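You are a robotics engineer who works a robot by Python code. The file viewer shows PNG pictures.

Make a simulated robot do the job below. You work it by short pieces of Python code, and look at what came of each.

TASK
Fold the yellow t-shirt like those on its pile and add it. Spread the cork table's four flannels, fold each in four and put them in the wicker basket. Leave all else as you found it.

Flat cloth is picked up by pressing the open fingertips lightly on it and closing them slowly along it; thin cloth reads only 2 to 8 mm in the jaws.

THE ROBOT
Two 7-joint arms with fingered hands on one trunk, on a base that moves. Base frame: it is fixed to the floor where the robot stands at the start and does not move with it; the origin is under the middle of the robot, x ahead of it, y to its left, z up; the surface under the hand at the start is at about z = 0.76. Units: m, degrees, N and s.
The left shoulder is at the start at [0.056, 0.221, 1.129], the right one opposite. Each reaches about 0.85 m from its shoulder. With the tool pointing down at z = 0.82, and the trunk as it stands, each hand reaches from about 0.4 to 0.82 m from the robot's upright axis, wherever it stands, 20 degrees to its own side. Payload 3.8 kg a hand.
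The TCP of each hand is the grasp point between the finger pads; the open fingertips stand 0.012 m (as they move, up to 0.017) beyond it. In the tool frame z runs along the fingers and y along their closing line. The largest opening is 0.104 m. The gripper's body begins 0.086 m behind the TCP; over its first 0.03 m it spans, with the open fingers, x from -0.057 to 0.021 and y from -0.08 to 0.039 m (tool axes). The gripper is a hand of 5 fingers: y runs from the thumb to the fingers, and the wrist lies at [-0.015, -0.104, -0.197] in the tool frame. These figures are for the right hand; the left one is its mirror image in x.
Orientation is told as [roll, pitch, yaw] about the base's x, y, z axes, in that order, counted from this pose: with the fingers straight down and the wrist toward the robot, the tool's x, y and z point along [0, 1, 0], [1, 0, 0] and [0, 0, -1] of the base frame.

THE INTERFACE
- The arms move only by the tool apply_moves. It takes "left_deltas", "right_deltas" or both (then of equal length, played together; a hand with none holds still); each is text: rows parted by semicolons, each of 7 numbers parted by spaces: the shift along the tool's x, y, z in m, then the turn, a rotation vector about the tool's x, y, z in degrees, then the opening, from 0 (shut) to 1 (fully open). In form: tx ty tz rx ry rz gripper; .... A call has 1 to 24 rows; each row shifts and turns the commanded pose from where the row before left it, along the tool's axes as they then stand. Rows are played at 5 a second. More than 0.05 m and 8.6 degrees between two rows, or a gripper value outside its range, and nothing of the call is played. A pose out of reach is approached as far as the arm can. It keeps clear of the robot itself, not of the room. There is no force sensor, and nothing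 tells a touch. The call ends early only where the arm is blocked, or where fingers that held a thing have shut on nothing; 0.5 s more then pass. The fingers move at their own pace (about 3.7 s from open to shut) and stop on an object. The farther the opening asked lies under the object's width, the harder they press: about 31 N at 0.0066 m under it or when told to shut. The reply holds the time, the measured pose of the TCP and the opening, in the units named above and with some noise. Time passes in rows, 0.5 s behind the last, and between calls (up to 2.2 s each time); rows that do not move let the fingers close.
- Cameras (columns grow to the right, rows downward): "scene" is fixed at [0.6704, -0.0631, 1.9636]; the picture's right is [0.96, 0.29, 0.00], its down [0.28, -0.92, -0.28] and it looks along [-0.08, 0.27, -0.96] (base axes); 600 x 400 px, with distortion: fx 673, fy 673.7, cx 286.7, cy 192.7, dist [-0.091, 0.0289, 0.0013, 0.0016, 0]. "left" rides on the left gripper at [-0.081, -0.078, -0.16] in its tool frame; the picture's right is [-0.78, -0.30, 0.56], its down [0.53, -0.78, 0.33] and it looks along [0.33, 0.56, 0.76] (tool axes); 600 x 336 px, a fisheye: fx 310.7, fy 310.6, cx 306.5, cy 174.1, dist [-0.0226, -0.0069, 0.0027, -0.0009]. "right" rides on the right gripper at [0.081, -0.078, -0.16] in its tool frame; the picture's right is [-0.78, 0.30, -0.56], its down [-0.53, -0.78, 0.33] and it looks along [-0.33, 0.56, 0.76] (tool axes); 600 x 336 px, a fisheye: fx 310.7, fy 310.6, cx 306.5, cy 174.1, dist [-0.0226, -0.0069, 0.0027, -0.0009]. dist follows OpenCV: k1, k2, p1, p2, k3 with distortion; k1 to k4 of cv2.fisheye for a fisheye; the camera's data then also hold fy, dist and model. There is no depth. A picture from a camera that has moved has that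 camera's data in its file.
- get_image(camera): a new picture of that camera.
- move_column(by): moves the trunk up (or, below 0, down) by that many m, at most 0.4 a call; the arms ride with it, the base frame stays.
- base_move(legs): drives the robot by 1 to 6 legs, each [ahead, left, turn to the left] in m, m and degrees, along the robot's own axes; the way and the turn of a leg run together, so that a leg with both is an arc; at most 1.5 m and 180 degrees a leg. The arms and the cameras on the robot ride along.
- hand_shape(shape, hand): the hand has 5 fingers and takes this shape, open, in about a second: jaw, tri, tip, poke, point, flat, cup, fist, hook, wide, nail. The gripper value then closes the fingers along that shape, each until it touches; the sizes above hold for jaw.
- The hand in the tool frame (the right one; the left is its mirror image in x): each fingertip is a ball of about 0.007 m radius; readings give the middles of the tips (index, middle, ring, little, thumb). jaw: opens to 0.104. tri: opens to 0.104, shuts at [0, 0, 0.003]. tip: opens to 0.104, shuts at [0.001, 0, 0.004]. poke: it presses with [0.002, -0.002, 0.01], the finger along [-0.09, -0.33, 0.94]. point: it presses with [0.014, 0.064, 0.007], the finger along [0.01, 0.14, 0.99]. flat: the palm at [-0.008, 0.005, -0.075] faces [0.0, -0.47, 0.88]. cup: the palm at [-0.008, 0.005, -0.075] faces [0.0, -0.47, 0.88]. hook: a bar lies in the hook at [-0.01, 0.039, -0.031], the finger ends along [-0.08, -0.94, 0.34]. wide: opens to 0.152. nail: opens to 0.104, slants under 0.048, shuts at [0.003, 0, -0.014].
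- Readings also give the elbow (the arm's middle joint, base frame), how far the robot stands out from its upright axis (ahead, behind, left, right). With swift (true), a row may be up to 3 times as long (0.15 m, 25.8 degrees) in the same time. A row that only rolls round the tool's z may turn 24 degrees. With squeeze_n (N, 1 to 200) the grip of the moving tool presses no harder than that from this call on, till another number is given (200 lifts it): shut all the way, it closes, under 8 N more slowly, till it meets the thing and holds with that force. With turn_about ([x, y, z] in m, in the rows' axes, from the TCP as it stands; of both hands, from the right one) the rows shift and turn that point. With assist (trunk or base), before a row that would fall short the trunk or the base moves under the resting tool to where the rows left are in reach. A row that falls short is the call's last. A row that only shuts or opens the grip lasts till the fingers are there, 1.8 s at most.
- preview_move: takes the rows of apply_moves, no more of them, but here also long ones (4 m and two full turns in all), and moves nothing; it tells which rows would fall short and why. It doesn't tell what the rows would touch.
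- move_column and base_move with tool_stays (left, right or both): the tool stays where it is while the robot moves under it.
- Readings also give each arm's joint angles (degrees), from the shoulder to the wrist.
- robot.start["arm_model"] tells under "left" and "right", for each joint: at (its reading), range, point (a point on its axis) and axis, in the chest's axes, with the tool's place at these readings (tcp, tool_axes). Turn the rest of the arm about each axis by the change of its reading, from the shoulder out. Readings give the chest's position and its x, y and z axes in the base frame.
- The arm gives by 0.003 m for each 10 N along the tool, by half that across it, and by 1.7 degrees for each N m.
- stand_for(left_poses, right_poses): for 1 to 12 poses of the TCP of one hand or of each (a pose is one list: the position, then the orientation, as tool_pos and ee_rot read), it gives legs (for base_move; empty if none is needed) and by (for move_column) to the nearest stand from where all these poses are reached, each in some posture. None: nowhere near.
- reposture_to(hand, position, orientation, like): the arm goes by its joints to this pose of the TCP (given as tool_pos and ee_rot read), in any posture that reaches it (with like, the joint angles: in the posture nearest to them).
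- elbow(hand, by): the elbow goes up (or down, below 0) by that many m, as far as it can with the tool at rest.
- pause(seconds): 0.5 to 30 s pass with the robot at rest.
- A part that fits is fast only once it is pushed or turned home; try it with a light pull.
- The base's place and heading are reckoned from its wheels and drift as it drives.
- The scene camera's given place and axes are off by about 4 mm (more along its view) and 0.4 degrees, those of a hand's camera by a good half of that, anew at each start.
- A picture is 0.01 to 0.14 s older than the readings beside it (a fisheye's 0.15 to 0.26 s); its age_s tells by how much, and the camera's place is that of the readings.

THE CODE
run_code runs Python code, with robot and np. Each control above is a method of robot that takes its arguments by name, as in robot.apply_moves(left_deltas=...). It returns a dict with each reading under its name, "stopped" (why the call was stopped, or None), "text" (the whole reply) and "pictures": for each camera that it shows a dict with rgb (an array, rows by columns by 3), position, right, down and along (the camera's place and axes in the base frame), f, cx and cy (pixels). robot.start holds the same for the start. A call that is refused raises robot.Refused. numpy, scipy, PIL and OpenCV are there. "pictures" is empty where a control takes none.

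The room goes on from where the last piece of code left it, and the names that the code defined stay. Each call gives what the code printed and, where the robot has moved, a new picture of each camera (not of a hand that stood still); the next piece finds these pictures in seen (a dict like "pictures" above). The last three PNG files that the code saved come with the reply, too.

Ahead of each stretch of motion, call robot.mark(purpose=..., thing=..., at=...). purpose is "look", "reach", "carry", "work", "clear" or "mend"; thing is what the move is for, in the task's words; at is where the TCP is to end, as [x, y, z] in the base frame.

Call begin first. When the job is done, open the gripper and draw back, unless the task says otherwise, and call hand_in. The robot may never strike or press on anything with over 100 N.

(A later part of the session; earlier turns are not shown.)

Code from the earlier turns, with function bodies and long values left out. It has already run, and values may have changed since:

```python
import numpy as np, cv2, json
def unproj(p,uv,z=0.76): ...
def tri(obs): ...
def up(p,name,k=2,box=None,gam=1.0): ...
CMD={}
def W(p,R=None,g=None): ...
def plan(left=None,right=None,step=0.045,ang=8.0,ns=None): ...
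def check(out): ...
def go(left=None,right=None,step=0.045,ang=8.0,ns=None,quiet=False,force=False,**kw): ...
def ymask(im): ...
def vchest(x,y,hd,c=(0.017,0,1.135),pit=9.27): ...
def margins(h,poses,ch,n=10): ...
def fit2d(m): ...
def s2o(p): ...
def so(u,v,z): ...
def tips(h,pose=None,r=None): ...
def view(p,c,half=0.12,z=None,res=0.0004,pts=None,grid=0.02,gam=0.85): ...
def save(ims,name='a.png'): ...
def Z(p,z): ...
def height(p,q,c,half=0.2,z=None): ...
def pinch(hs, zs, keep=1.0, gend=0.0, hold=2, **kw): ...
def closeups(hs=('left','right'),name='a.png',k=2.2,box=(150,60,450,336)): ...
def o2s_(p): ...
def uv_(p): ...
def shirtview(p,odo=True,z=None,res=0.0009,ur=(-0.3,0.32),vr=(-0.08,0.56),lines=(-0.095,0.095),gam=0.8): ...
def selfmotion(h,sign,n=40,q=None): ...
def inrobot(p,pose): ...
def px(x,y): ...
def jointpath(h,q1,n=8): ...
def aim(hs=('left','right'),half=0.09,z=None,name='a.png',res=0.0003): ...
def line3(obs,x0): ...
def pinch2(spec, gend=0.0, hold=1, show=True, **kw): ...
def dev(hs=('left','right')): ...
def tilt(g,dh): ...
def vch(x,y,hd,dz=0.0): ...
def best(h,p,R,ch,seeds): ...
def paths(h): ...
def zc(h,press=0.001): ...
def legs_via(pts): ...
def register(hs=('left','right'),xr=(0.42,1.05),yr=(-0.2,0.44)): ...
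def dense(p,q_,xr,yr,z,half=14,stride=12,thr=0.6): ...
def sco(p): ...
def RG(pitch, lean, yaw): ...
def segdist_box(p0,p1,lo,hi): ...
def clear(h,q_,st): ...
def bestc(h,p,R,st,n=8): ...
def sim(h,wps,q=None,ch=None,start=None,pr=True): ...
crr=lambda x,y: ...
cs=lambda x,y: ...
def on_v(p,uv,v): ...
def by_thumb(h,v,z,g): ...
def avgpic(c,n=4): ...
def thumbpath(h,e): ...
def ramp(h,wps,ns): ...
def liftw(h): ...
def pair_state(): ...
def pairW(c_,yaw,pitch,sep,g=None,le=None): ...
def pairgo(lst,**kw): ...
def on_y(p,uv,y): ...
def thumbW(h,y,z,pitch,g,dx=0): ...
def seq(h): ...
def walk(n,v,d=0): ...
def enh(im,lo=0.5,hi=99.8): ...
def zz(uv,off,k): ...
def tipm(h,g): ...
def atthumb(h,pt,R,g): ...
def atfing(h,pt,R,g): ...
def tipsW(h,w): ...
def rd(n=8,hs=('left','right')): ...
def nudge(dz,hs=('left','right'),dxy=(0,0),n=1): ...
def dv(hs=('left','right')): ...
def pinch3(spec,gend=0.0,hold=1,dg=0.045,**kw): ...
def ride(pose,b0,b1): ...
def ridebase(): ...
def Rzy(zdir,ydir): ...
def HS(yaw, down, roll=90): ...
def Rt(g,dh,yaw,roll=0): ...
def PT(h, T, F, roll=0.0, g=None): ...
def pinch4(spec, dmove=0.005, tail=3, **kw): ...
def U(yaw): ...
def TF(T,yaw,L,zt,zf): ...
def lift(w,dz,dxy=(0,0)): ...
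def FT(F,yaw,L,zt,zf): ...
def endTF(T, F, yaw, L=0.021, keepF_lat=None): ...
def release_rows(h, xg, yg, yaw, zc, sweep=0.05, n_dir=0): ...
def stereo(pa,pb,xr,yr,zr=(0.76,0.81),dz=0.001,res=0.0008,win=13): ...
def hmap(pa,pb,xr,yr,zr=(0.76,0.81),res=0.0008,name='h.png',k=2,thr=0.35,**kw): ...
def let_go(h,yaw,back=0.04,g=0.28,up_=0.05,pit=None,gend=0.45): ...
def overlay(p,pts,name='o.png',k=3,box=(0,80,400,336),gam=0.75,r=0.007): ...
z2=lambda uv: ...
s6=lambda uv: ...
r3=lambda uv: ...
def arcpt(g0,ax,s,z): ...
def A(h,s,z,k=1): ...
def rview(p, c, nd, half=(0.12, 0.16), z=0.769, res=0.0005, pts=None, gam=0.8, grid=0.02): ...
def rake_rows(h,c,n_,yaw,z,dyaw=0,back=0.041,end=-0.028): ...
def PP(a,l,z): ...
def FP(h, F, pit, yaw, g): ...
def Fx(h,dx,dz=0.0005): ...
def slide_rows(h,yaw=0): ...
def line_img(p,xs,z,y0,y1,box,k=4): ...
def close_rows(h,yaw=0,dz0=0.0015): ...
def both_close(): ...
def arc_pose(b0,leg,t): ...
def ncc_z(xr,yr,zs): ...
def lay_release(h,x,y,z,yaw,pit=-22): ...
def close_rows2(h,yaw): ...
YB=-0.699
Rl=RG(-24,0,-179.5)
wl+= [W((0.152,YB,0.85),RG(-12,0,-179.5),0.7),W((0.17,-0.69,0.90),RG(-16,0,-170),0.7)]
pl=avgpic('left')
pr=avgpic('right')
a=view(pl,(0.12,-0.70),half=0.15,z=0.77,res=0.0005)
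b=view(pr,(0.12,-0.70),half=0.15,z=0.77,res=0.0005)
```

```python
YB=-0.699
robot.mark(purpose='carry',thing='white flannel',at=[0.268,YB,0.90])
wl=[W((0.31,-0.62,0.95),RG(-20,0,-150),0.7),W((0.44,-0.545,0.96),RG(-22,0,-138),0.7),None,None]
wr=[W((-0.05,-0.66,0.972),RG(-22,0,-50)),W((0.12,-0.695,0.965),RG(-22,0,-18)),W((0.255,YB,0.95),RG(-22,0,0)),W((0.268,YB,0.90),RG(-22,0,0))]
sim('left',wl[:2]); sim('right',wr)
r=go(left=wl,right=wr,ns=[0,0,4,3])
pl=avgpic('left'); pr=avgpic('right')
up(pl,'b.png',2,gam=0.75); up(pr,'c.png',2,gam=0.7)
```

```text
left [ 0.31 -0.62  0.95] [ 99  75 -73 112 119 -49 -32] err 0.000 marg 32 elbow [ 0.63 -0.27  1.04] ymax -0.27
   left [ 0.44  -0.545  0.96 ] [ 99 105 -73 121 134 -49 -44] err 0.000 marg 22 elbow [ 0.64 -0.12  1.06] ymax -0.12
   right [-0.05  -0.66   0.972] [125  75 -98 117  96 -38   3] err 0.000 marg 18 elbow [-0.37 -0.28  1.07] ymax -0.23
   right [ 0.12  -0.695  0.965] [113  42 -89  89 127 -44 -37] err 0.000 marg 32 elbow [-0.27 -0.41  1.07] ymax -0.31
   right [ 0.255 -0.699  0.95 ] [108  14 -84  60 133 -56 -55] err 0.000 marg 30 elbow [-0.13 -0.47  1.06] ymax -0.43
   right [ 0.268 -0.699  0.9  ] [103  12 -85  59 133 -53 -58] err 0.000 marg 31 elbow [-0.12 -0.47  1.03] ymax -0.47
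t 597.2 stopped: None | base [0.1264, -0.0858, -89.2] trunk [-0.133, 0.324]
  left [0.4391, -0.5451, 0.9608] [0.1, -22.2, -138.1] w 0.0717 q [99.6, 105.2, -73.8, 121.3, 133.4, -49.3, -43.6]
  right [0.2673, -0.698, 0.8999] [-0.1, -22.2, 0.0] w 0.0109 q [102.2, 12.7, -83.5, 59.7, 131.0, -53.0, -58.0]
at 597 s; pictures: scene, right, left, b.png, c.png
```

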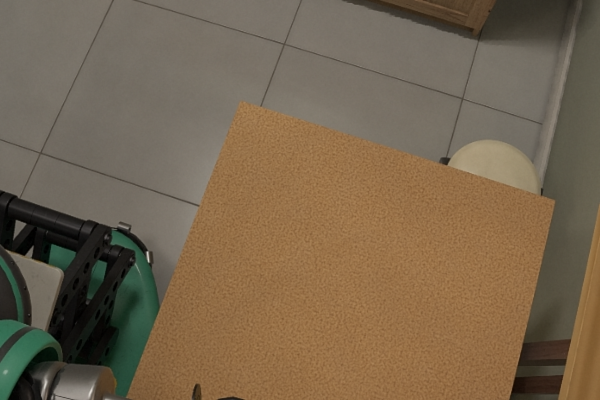

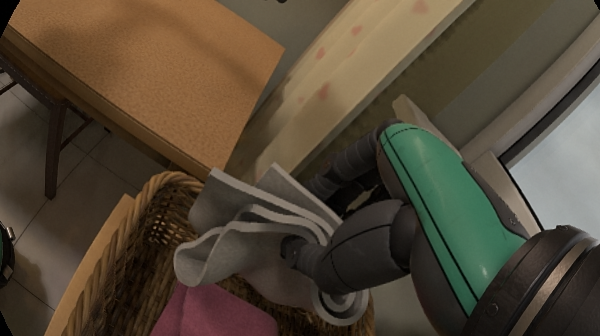

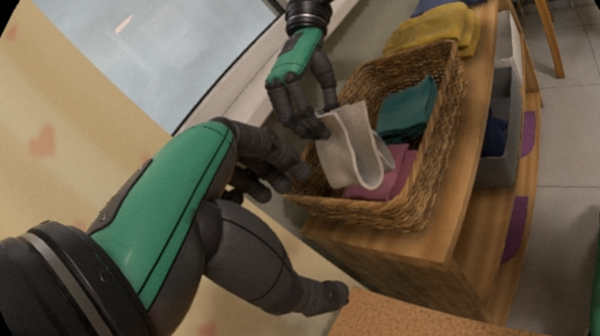

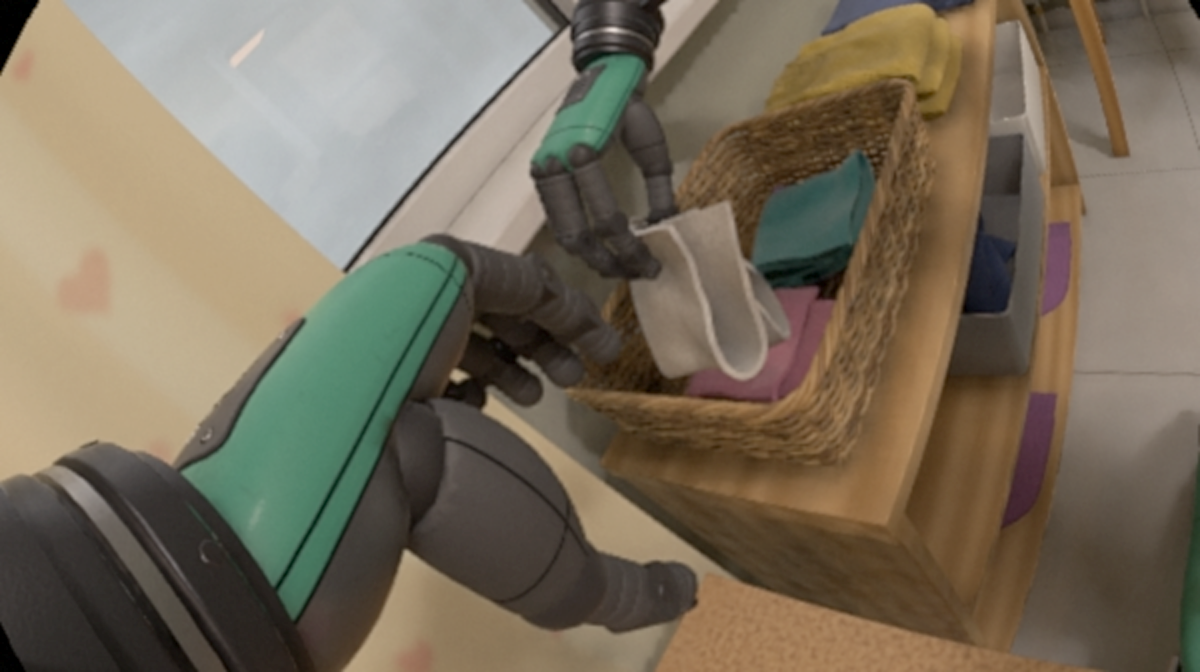

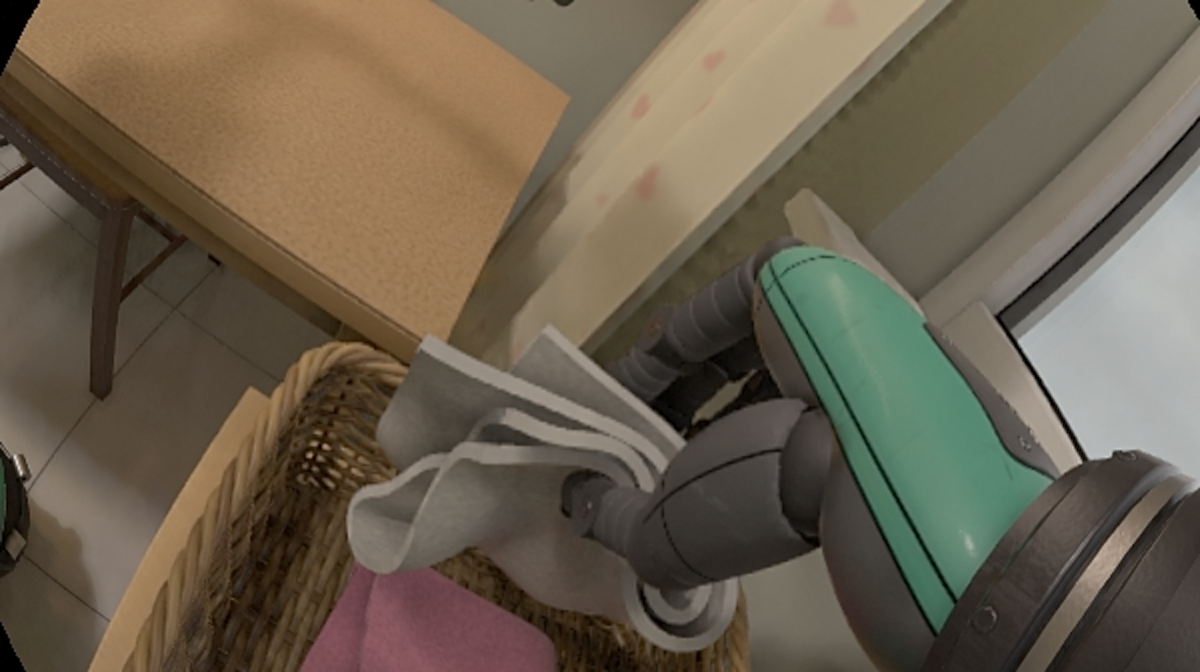

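```python
def T(a,b): 
    X,e=tri([(pl,np.array(a)/2.-0.25),(pr,np.array(b)/2.-0.25)]); return X.round(3),e
print('thumb tube',T((786,335),(357,550)))
print('finger tube',T((745,377),(380,440)))
print('top corner',T((729,203),(428,337)))
print('top corner2',T((672,226),(550,327)))
for nm,uv in dict(pinkfar=(378,575),pinkfar2=(553,645)).items(): print(nm,[unproj(pr,np.array([uv])/2.,z)[0].round(3).tolist() for z in (0.75,0.76,0.77)])
print([unproj(pl,np.array([[668,376]])/2.,z)[0].round(3).tolist() for z in (0.79,0.80,0.81)])
print([unproj(pr,np.array([[540,597]])/2.,z)[0].round(3).tolist() for z in (0.79,0.80,0.81)])
up(pl,'b.png',6,box=(290,70,440,220),gam=0.75)
```

```text
thumb tube (array([ 0.26 , -0.655,  0.792]), [array([-0.3,  0.1]), array([-0.6,  0.1])])
finger tube (array([ 0.308, -0.648,  0.811]), [array([ 4.8, -0.4]), array([ 7.1, -1.1])])
top corner (array([ 0.256, -0.628,  0.912]), [array([-2.,  0.]), array([-4.6,  0.8])])
top corner2 (array([ 0.277, -0.656,  0.921]), [array([-2.3, -0.4]), array([-4.6,  1.3])])
pinkfar [[0.277, -0.676, 0.75], [0.271, -0.674, 0.76], [0.266, -0.672, 0.77]]
pinkfar2 [[0.282, -0.779, 0.75], [0.277, -0.773, 0.76], [0.271, -0.767, 0.77]]
[[0.298, -0.755, 0.79], [0.304, -0.742, 0.8], [0.311, -0.73, 0.81]]
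[[0.282, -0.744, 0.79], [0.276, -0.738, 0.8], [0.269, -0.733, 0.81]]
at 597 s; pictures: b.png
```

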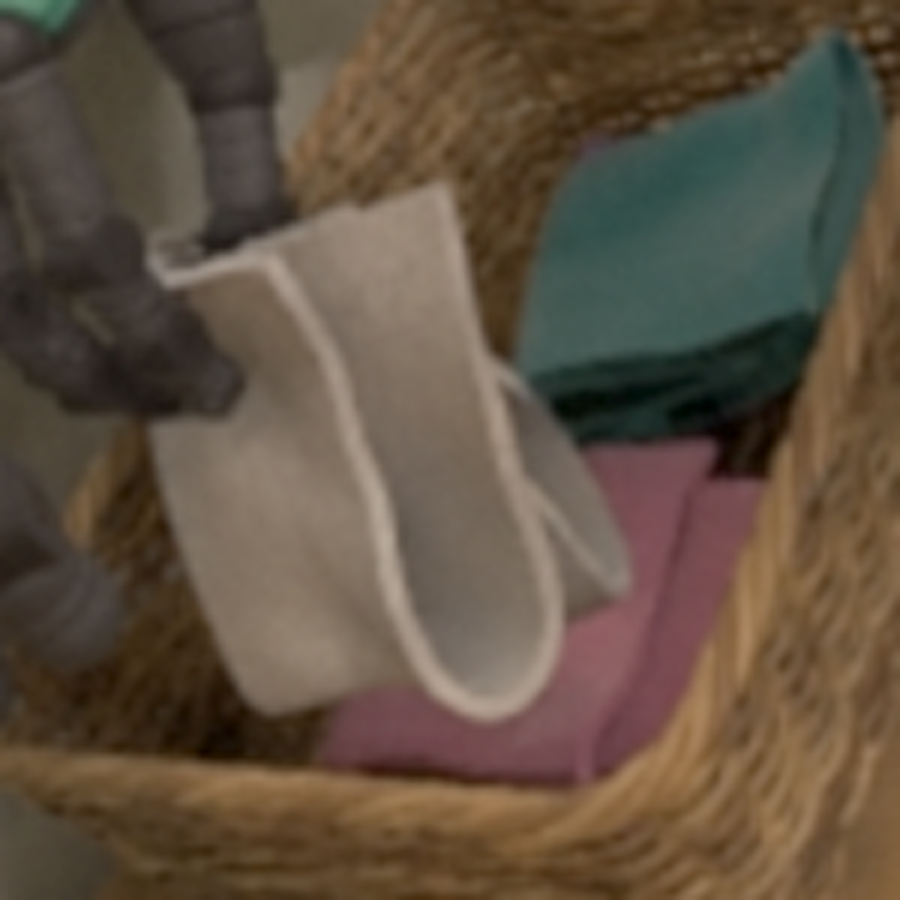

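```python
YB=-0.701
robot.mark(purpose='carry',thing='white flannel',at=[0.225,YB,0.797])
Rr=RG(-22,0,0)
wr=[W((0.280,YB,0.874),Rr),W((0.277,YB,0.860),Rr),W((0.263,YB,0.847),Rr),W((0.244,YB,0.832),Rr),W((0.231,YB,0.814),Rr),W((0.225,YB,0.797),Rr)]
r=go(right=wr,ns=[2,1,1,1,1,1])
pl=avgpic('left'); pr=avgpic('right')
up(pl,'b.png',6,box=(290,70,440,220),gam=0.75); up(pr,'c.png',2,gam=0.7)
```

```text
t 599.0 stopped: None | base [0.1264, -0.0858, -89.2] trunk [-0.133, 0.324]
  left [0.4389, -0.5451, 0.9609] [0.1, -22.2, -138.1] w 0.0717 q [99.6, 105.2, -73.8, 121.3, 133.4, -49.3, -43.6]
  right [0.2244, -0.7011, 0.7968] [-0.1, -22.2, -0.1] w 0.0109 q [91.3, 17.4, -83.3, 60.2, 130.7, -51.0, -69.2]
at 599 s; pictures: scene, right, b.png, c.png
```

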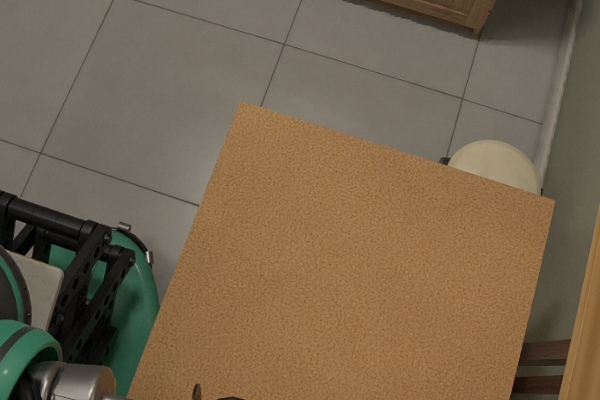

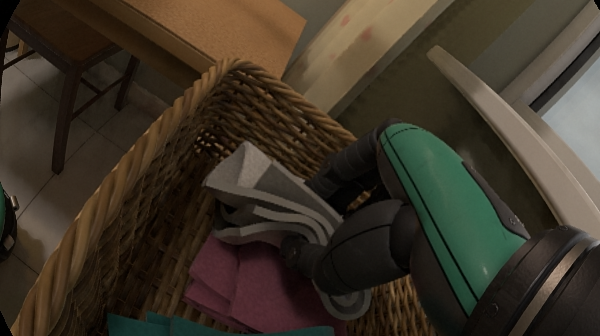

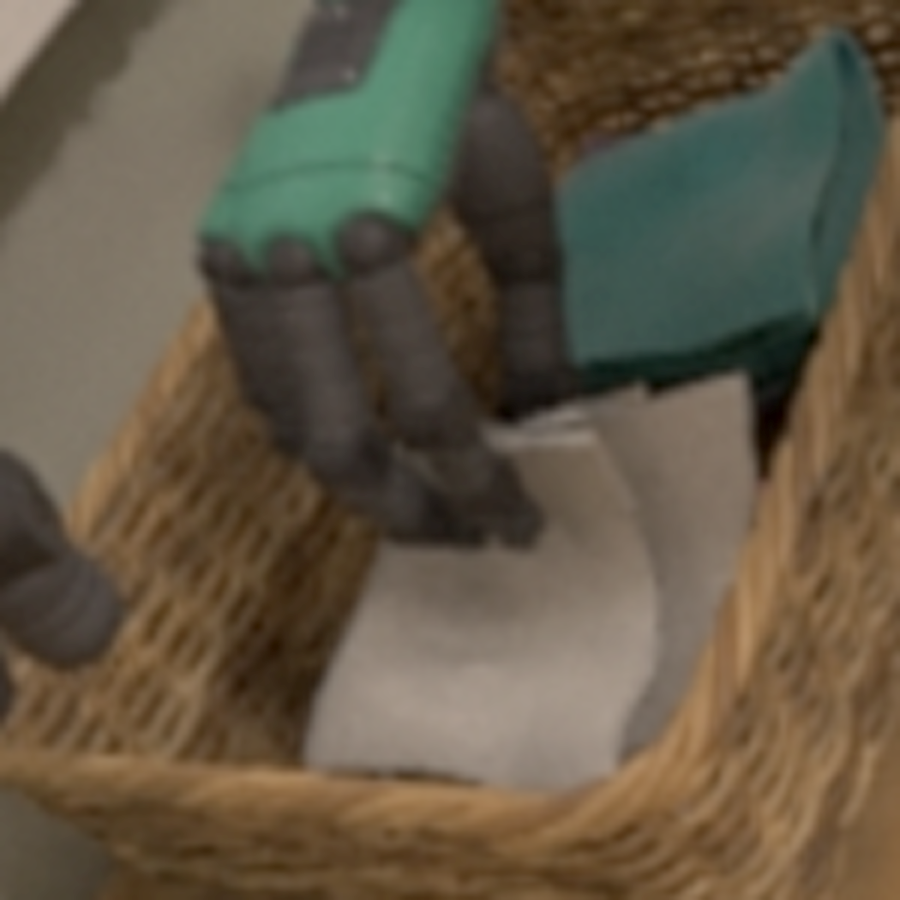

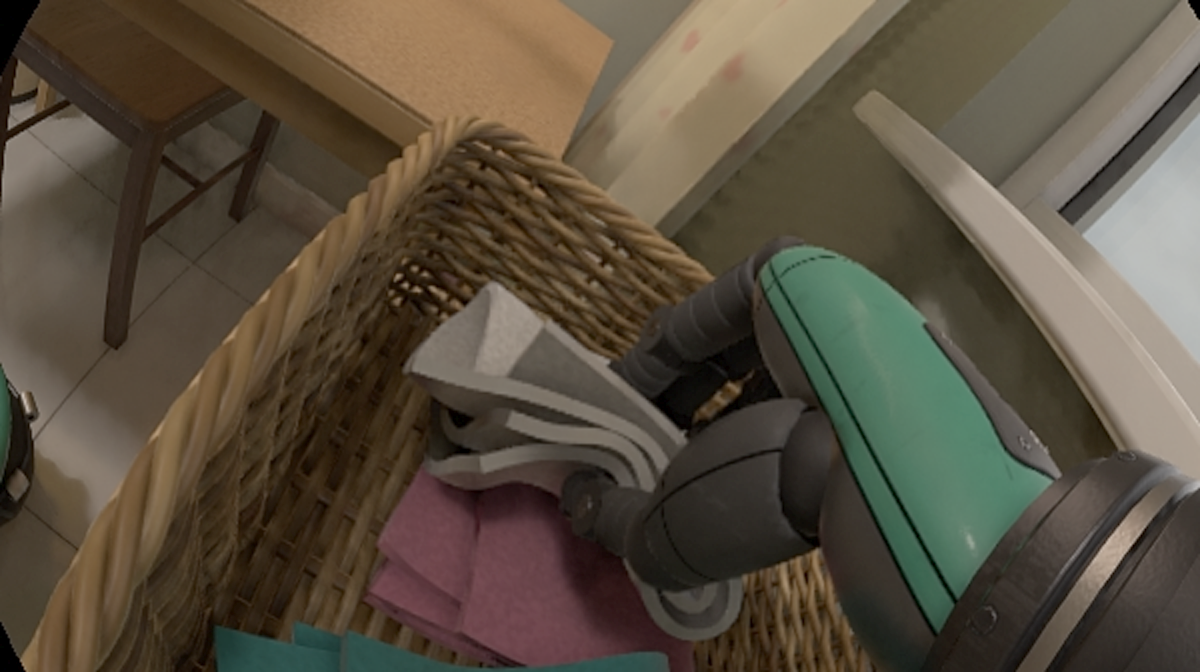

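```python
def T2(a,b):
    X,e=tri([(pl,(np.array(a)+0.5)/6.-0.5+[290,70]),(pr,np.array(b)/2.-0.25)]); return X.round(3),e
print(T2((812,315),(345,635)), T2((522,375),(667,657)))
G=np.array([0.225,YB,0.797]); F=G+RG(-22,0,0)@np.array([0,0.012,0.004])
wr=[FP('right',F+[0,0,0.003],-19,0,0.2),FP('right',F+[-0.002,0,0.009],-11,0,0.45),FP('right',F+[-0.004,0,0.015],-6,0,0.68)]
for w in wr: print(w[0].round(3),w[2],tipsW('right',w)[[0,4]].round(3).tolist())
wr+=[W((0.185,YB,0.86),RG(-10,0,0),0.7),W((0.17,-0.69,0.91),RG(-16,0,-8),0.7)]
sim('right',wr); print(check(plan(right=wr)))
```

```text
(array([ 0.149, -0.648,  0.769]), [array([-0.6,  0.1]), array([-2.,  0.])]) (array([ 0.173, -0.735,  0.783]), [array([-2. , -0.7]), array([-6.3,  0.6])])
[ 0.219 -0.701  0.799] 0.2 [[0.238, -0.695, 0.801], [0.203, -0.701, 0.79]]
[ 0.205 -0.701  0.805] 0.45 [[0.236, -0.695, 0.807], [0.175, -0.701, 0.796]]
[ 0.191 -0.701  0.812] 0.68 [[0.234, -0.695, 0.813], [0.148, -0.701, 0.805]]
   right [ 0.219 -0.701  0.799] [ 94  17 -85  60 129 -52 -66] err 0.000 marg 34 elbow [-0.15 -0.46  0.98] ymax -0.46
   right [ 0.205 -0.701  0.805] [ 99  17 -90  61 125 -55 -60] err 0.000 marg 38 elbow [-0.15 -0.46  1.01] ymax -0.46
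   right [ 0.191 -0.701  0.812] [102  17 -92  61 123 -57 -56] err 0.000 marg 39 elbow [-0.15 -0.47  1.02] ymax -0.47
   right [ 0.185 -0.701  0.86 ] [105  20 -89  64 126 -59 -56] err 0.000 marg 37 elbow [-0.16 -0.46  1.04] ymax -0.46
   right [ 0.17 -0.69  0.91] [108  30 -88  78 126 -51 -45] err 0.000 marg 38 elbow [-0.21 -0.45  1.05] ymax -0.45
True
at 599 s; pictures: scene
```

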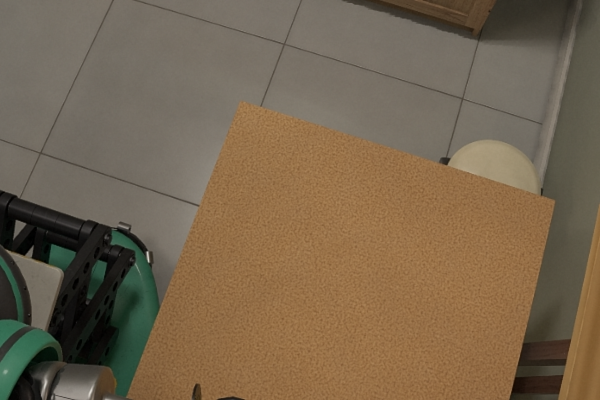

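```python
robot.mark(purpose='clear',thing='white flannel',at=[0.17,-0.69,0.91])
r=go(right=wr,ns=[2,4,4,2,2])
pl=avgpic('left'); pr=avgpic('right')
a=view(pl,(0.2,-0.70),half=0.15,z=0.78,res=0.0005); b=view(pr,(0.2,-0.70),half=0.15,z=0.78,res=0.0005)
save([a,b],'a.png')
up(pl,'b.png',6,box=(290,70,440,220),gam=0.75); up(pr,'c.png',2,gam=0.7)
```

```text
t 602.4 stopped: None | base [0.1264, -0.0857, -89.2] trunk [-0.133, 0.324]
  left [0.439, -0.5448, 0.961] [0.1, -22.2, -138.1] w 0.0717 q [99.7, 105.3, -73.6, 121.4, 133.5, -49.5, -43.5]
  right [0.169, -0.6895, 0.9099] [-0.2, -16.0, -8.0] w 0.0734 q [108.1, 30.7, -88.4, 79.0, 125.7, -50.5, -44.9]
at 602 s; pictures: scene, right, a.png, b.png, c.png
```

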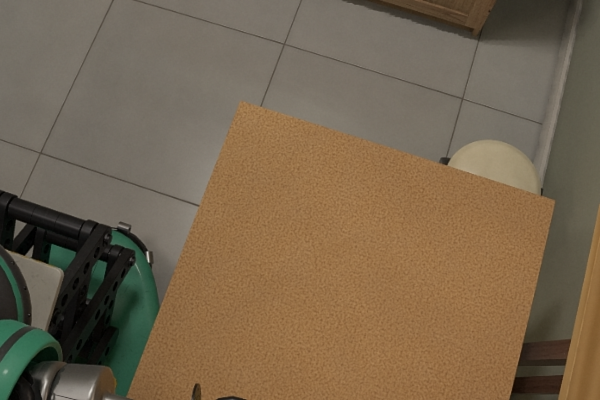

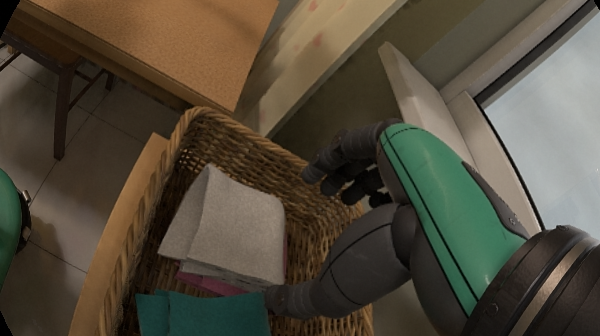

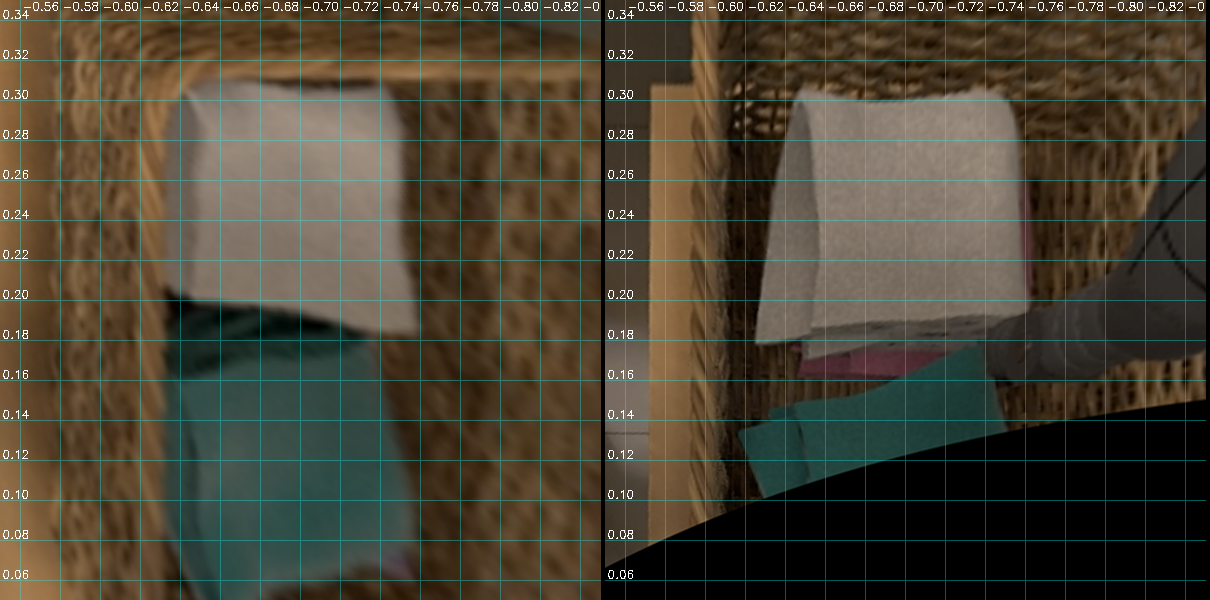

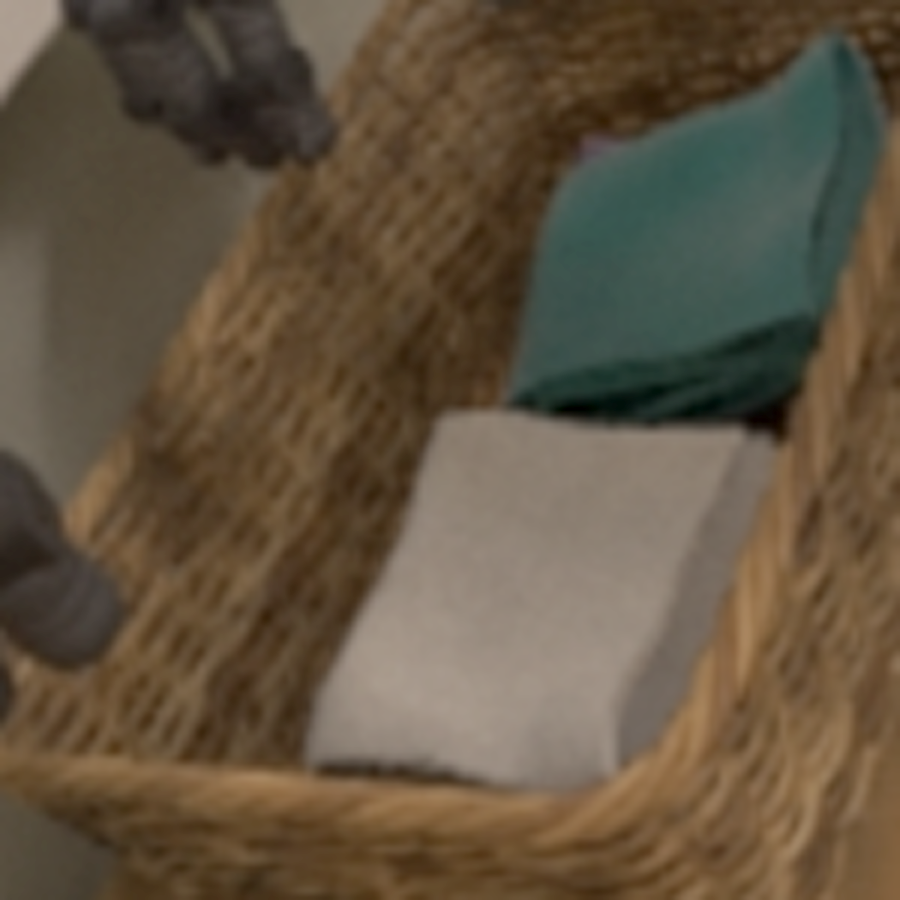

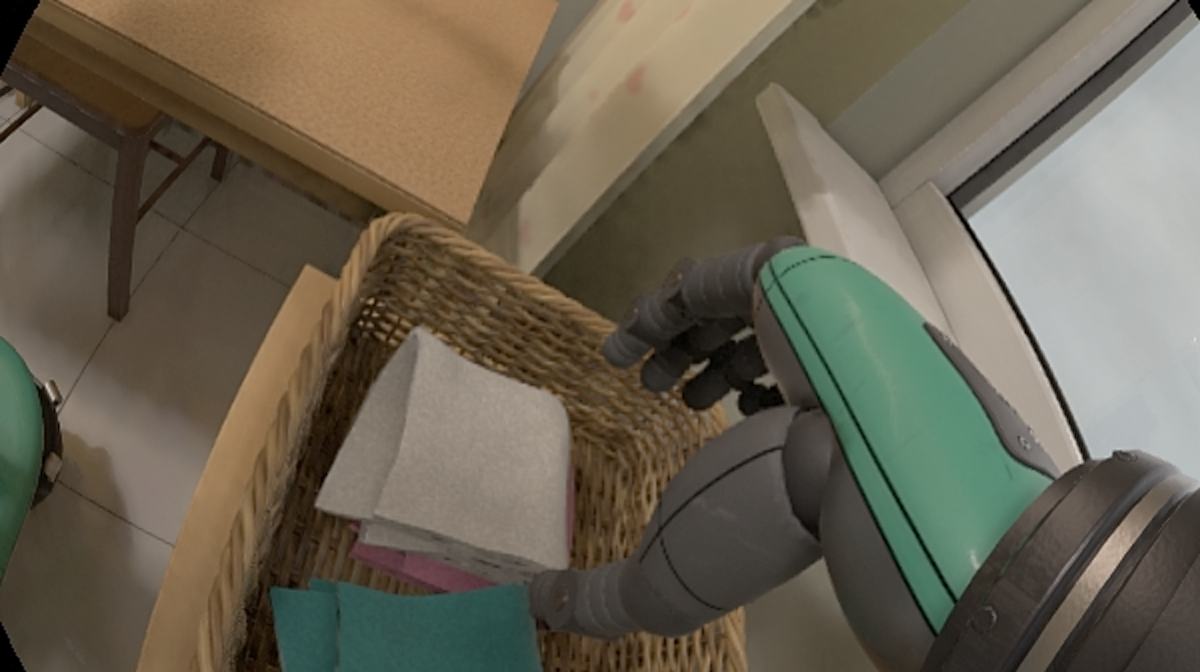

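```python
robot.mark(purpose='clear',thing='wicker basket',at=[-0.12,-0.63,1.02])
wr=[W((0.04,-0.665,0.98),RG(-18,0,-42),0.87),W((-0.12,-0.63,1.02),RG(-16,0,-78),1.0)]
wl=[W((0.425,-0.55,0.99),RG(-19,0,-134),0.87),W((0.41,-0.555,1.02),RG(-16,0,-130),1.0)]
sim('right',wr); sim('left',wl)
r=go(left=wl,right=wr)
pl=avgpic('left'); pr=avgpic('right')
up(pl,'b.png',2,gam=0.75); up(pr,'c.png',2,gam=0.7)
a=view(pl,(0.15,-0.70),half=0.2,z=0.78,res=0.0007); b=view(pr,(0.15,-0.70),half=0.2,z=0.78,res=0.0007)
save([a,b],'a.png')
```

```text
right [ 0.04  -0.665  0.98 ] [ 130   59 -102  111  100  -39    5] err 0.000 marg 33 elbow [-0.33 -0.34  1.11] ymax -0.34
   right [-0.12 -0.63  1.02] [ 144   80 -105  124   78  -62   38] err 0.000 marg 19 elbow [-0.37 -0.25  1.08] ymax -0.25
   left [ 0.425 -0.55   0.99 ] [ 99 102 -66 123 124 -52 -27] err 0.000 marg 21 elbow [ 0.64 -0.14  1.06] ymax -0.14
   left [ 0.41  -0.555  1.02 ] [100  96 -58 123 115 -59 -12] err 0.000 marg 21 elbow [ 0.64 -0.17  1.06] ymax -0.17
t 605.1 stopped: None | base [0.1264, -0.0858, -89.2] trunk [-0.133, 0.324]
  left [0.4097, -0.5551, 1.0213] [0.1, -15.8, -129.9] w 0.0976 q [100.3, 95.7, -58.9, 122.6, 114.8, -59.2, -11.6]
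  right [-0.1211, -0.6302, 1.02] [0.1, -16.1, -78.1] w 0.0986 q [140.6, 80.7, -100.9, 124.3, 77.8, -62.1, 37.9]
at 605 s; pictures: scene, right, left, b.png, c.png, a.png
```

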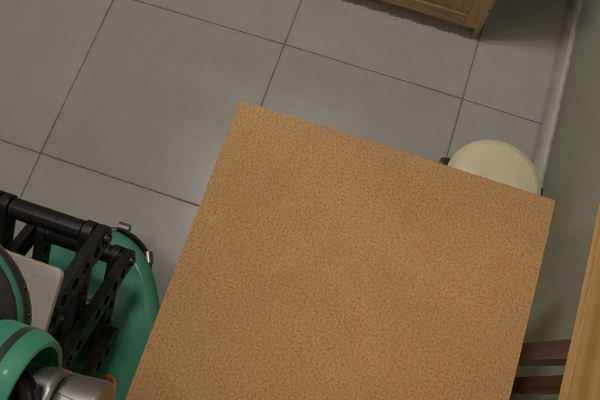

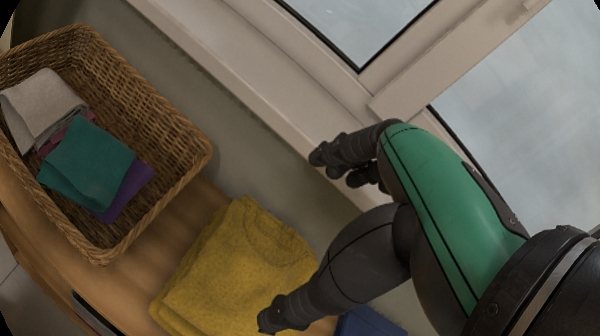

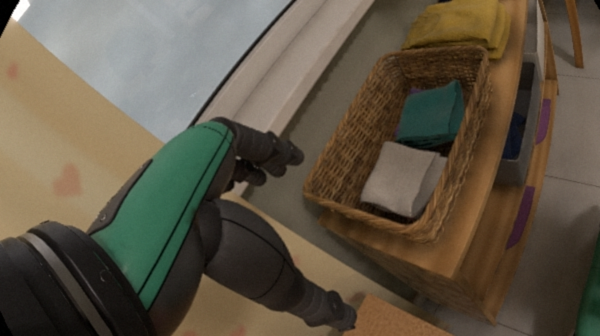

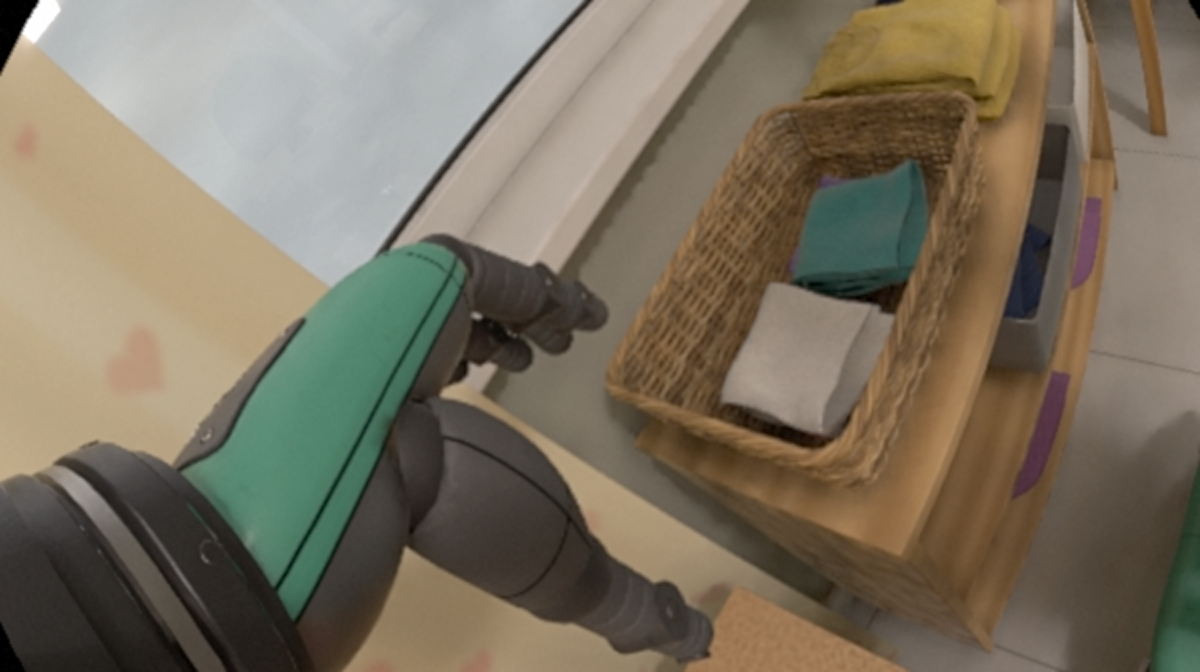

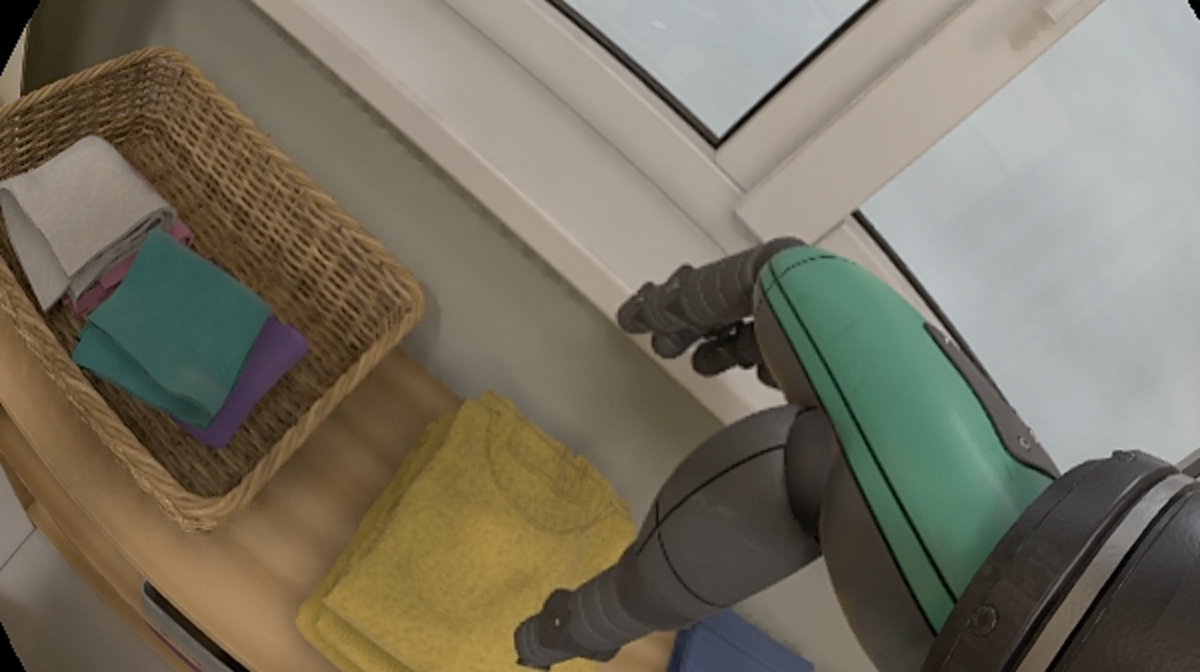

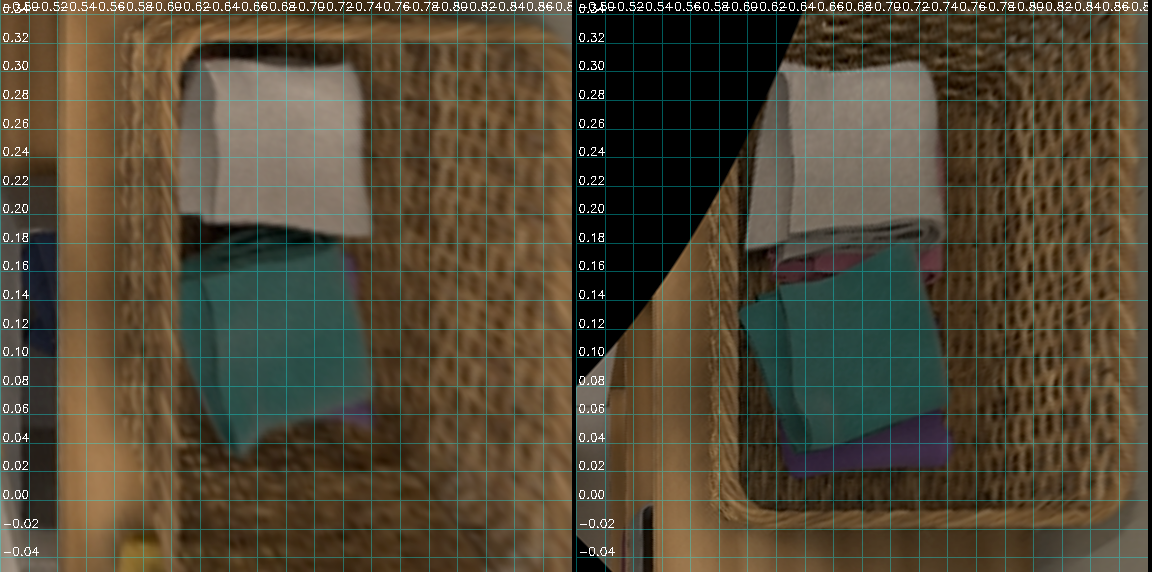

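Request:
hand_in()

```text
Handed in.
```

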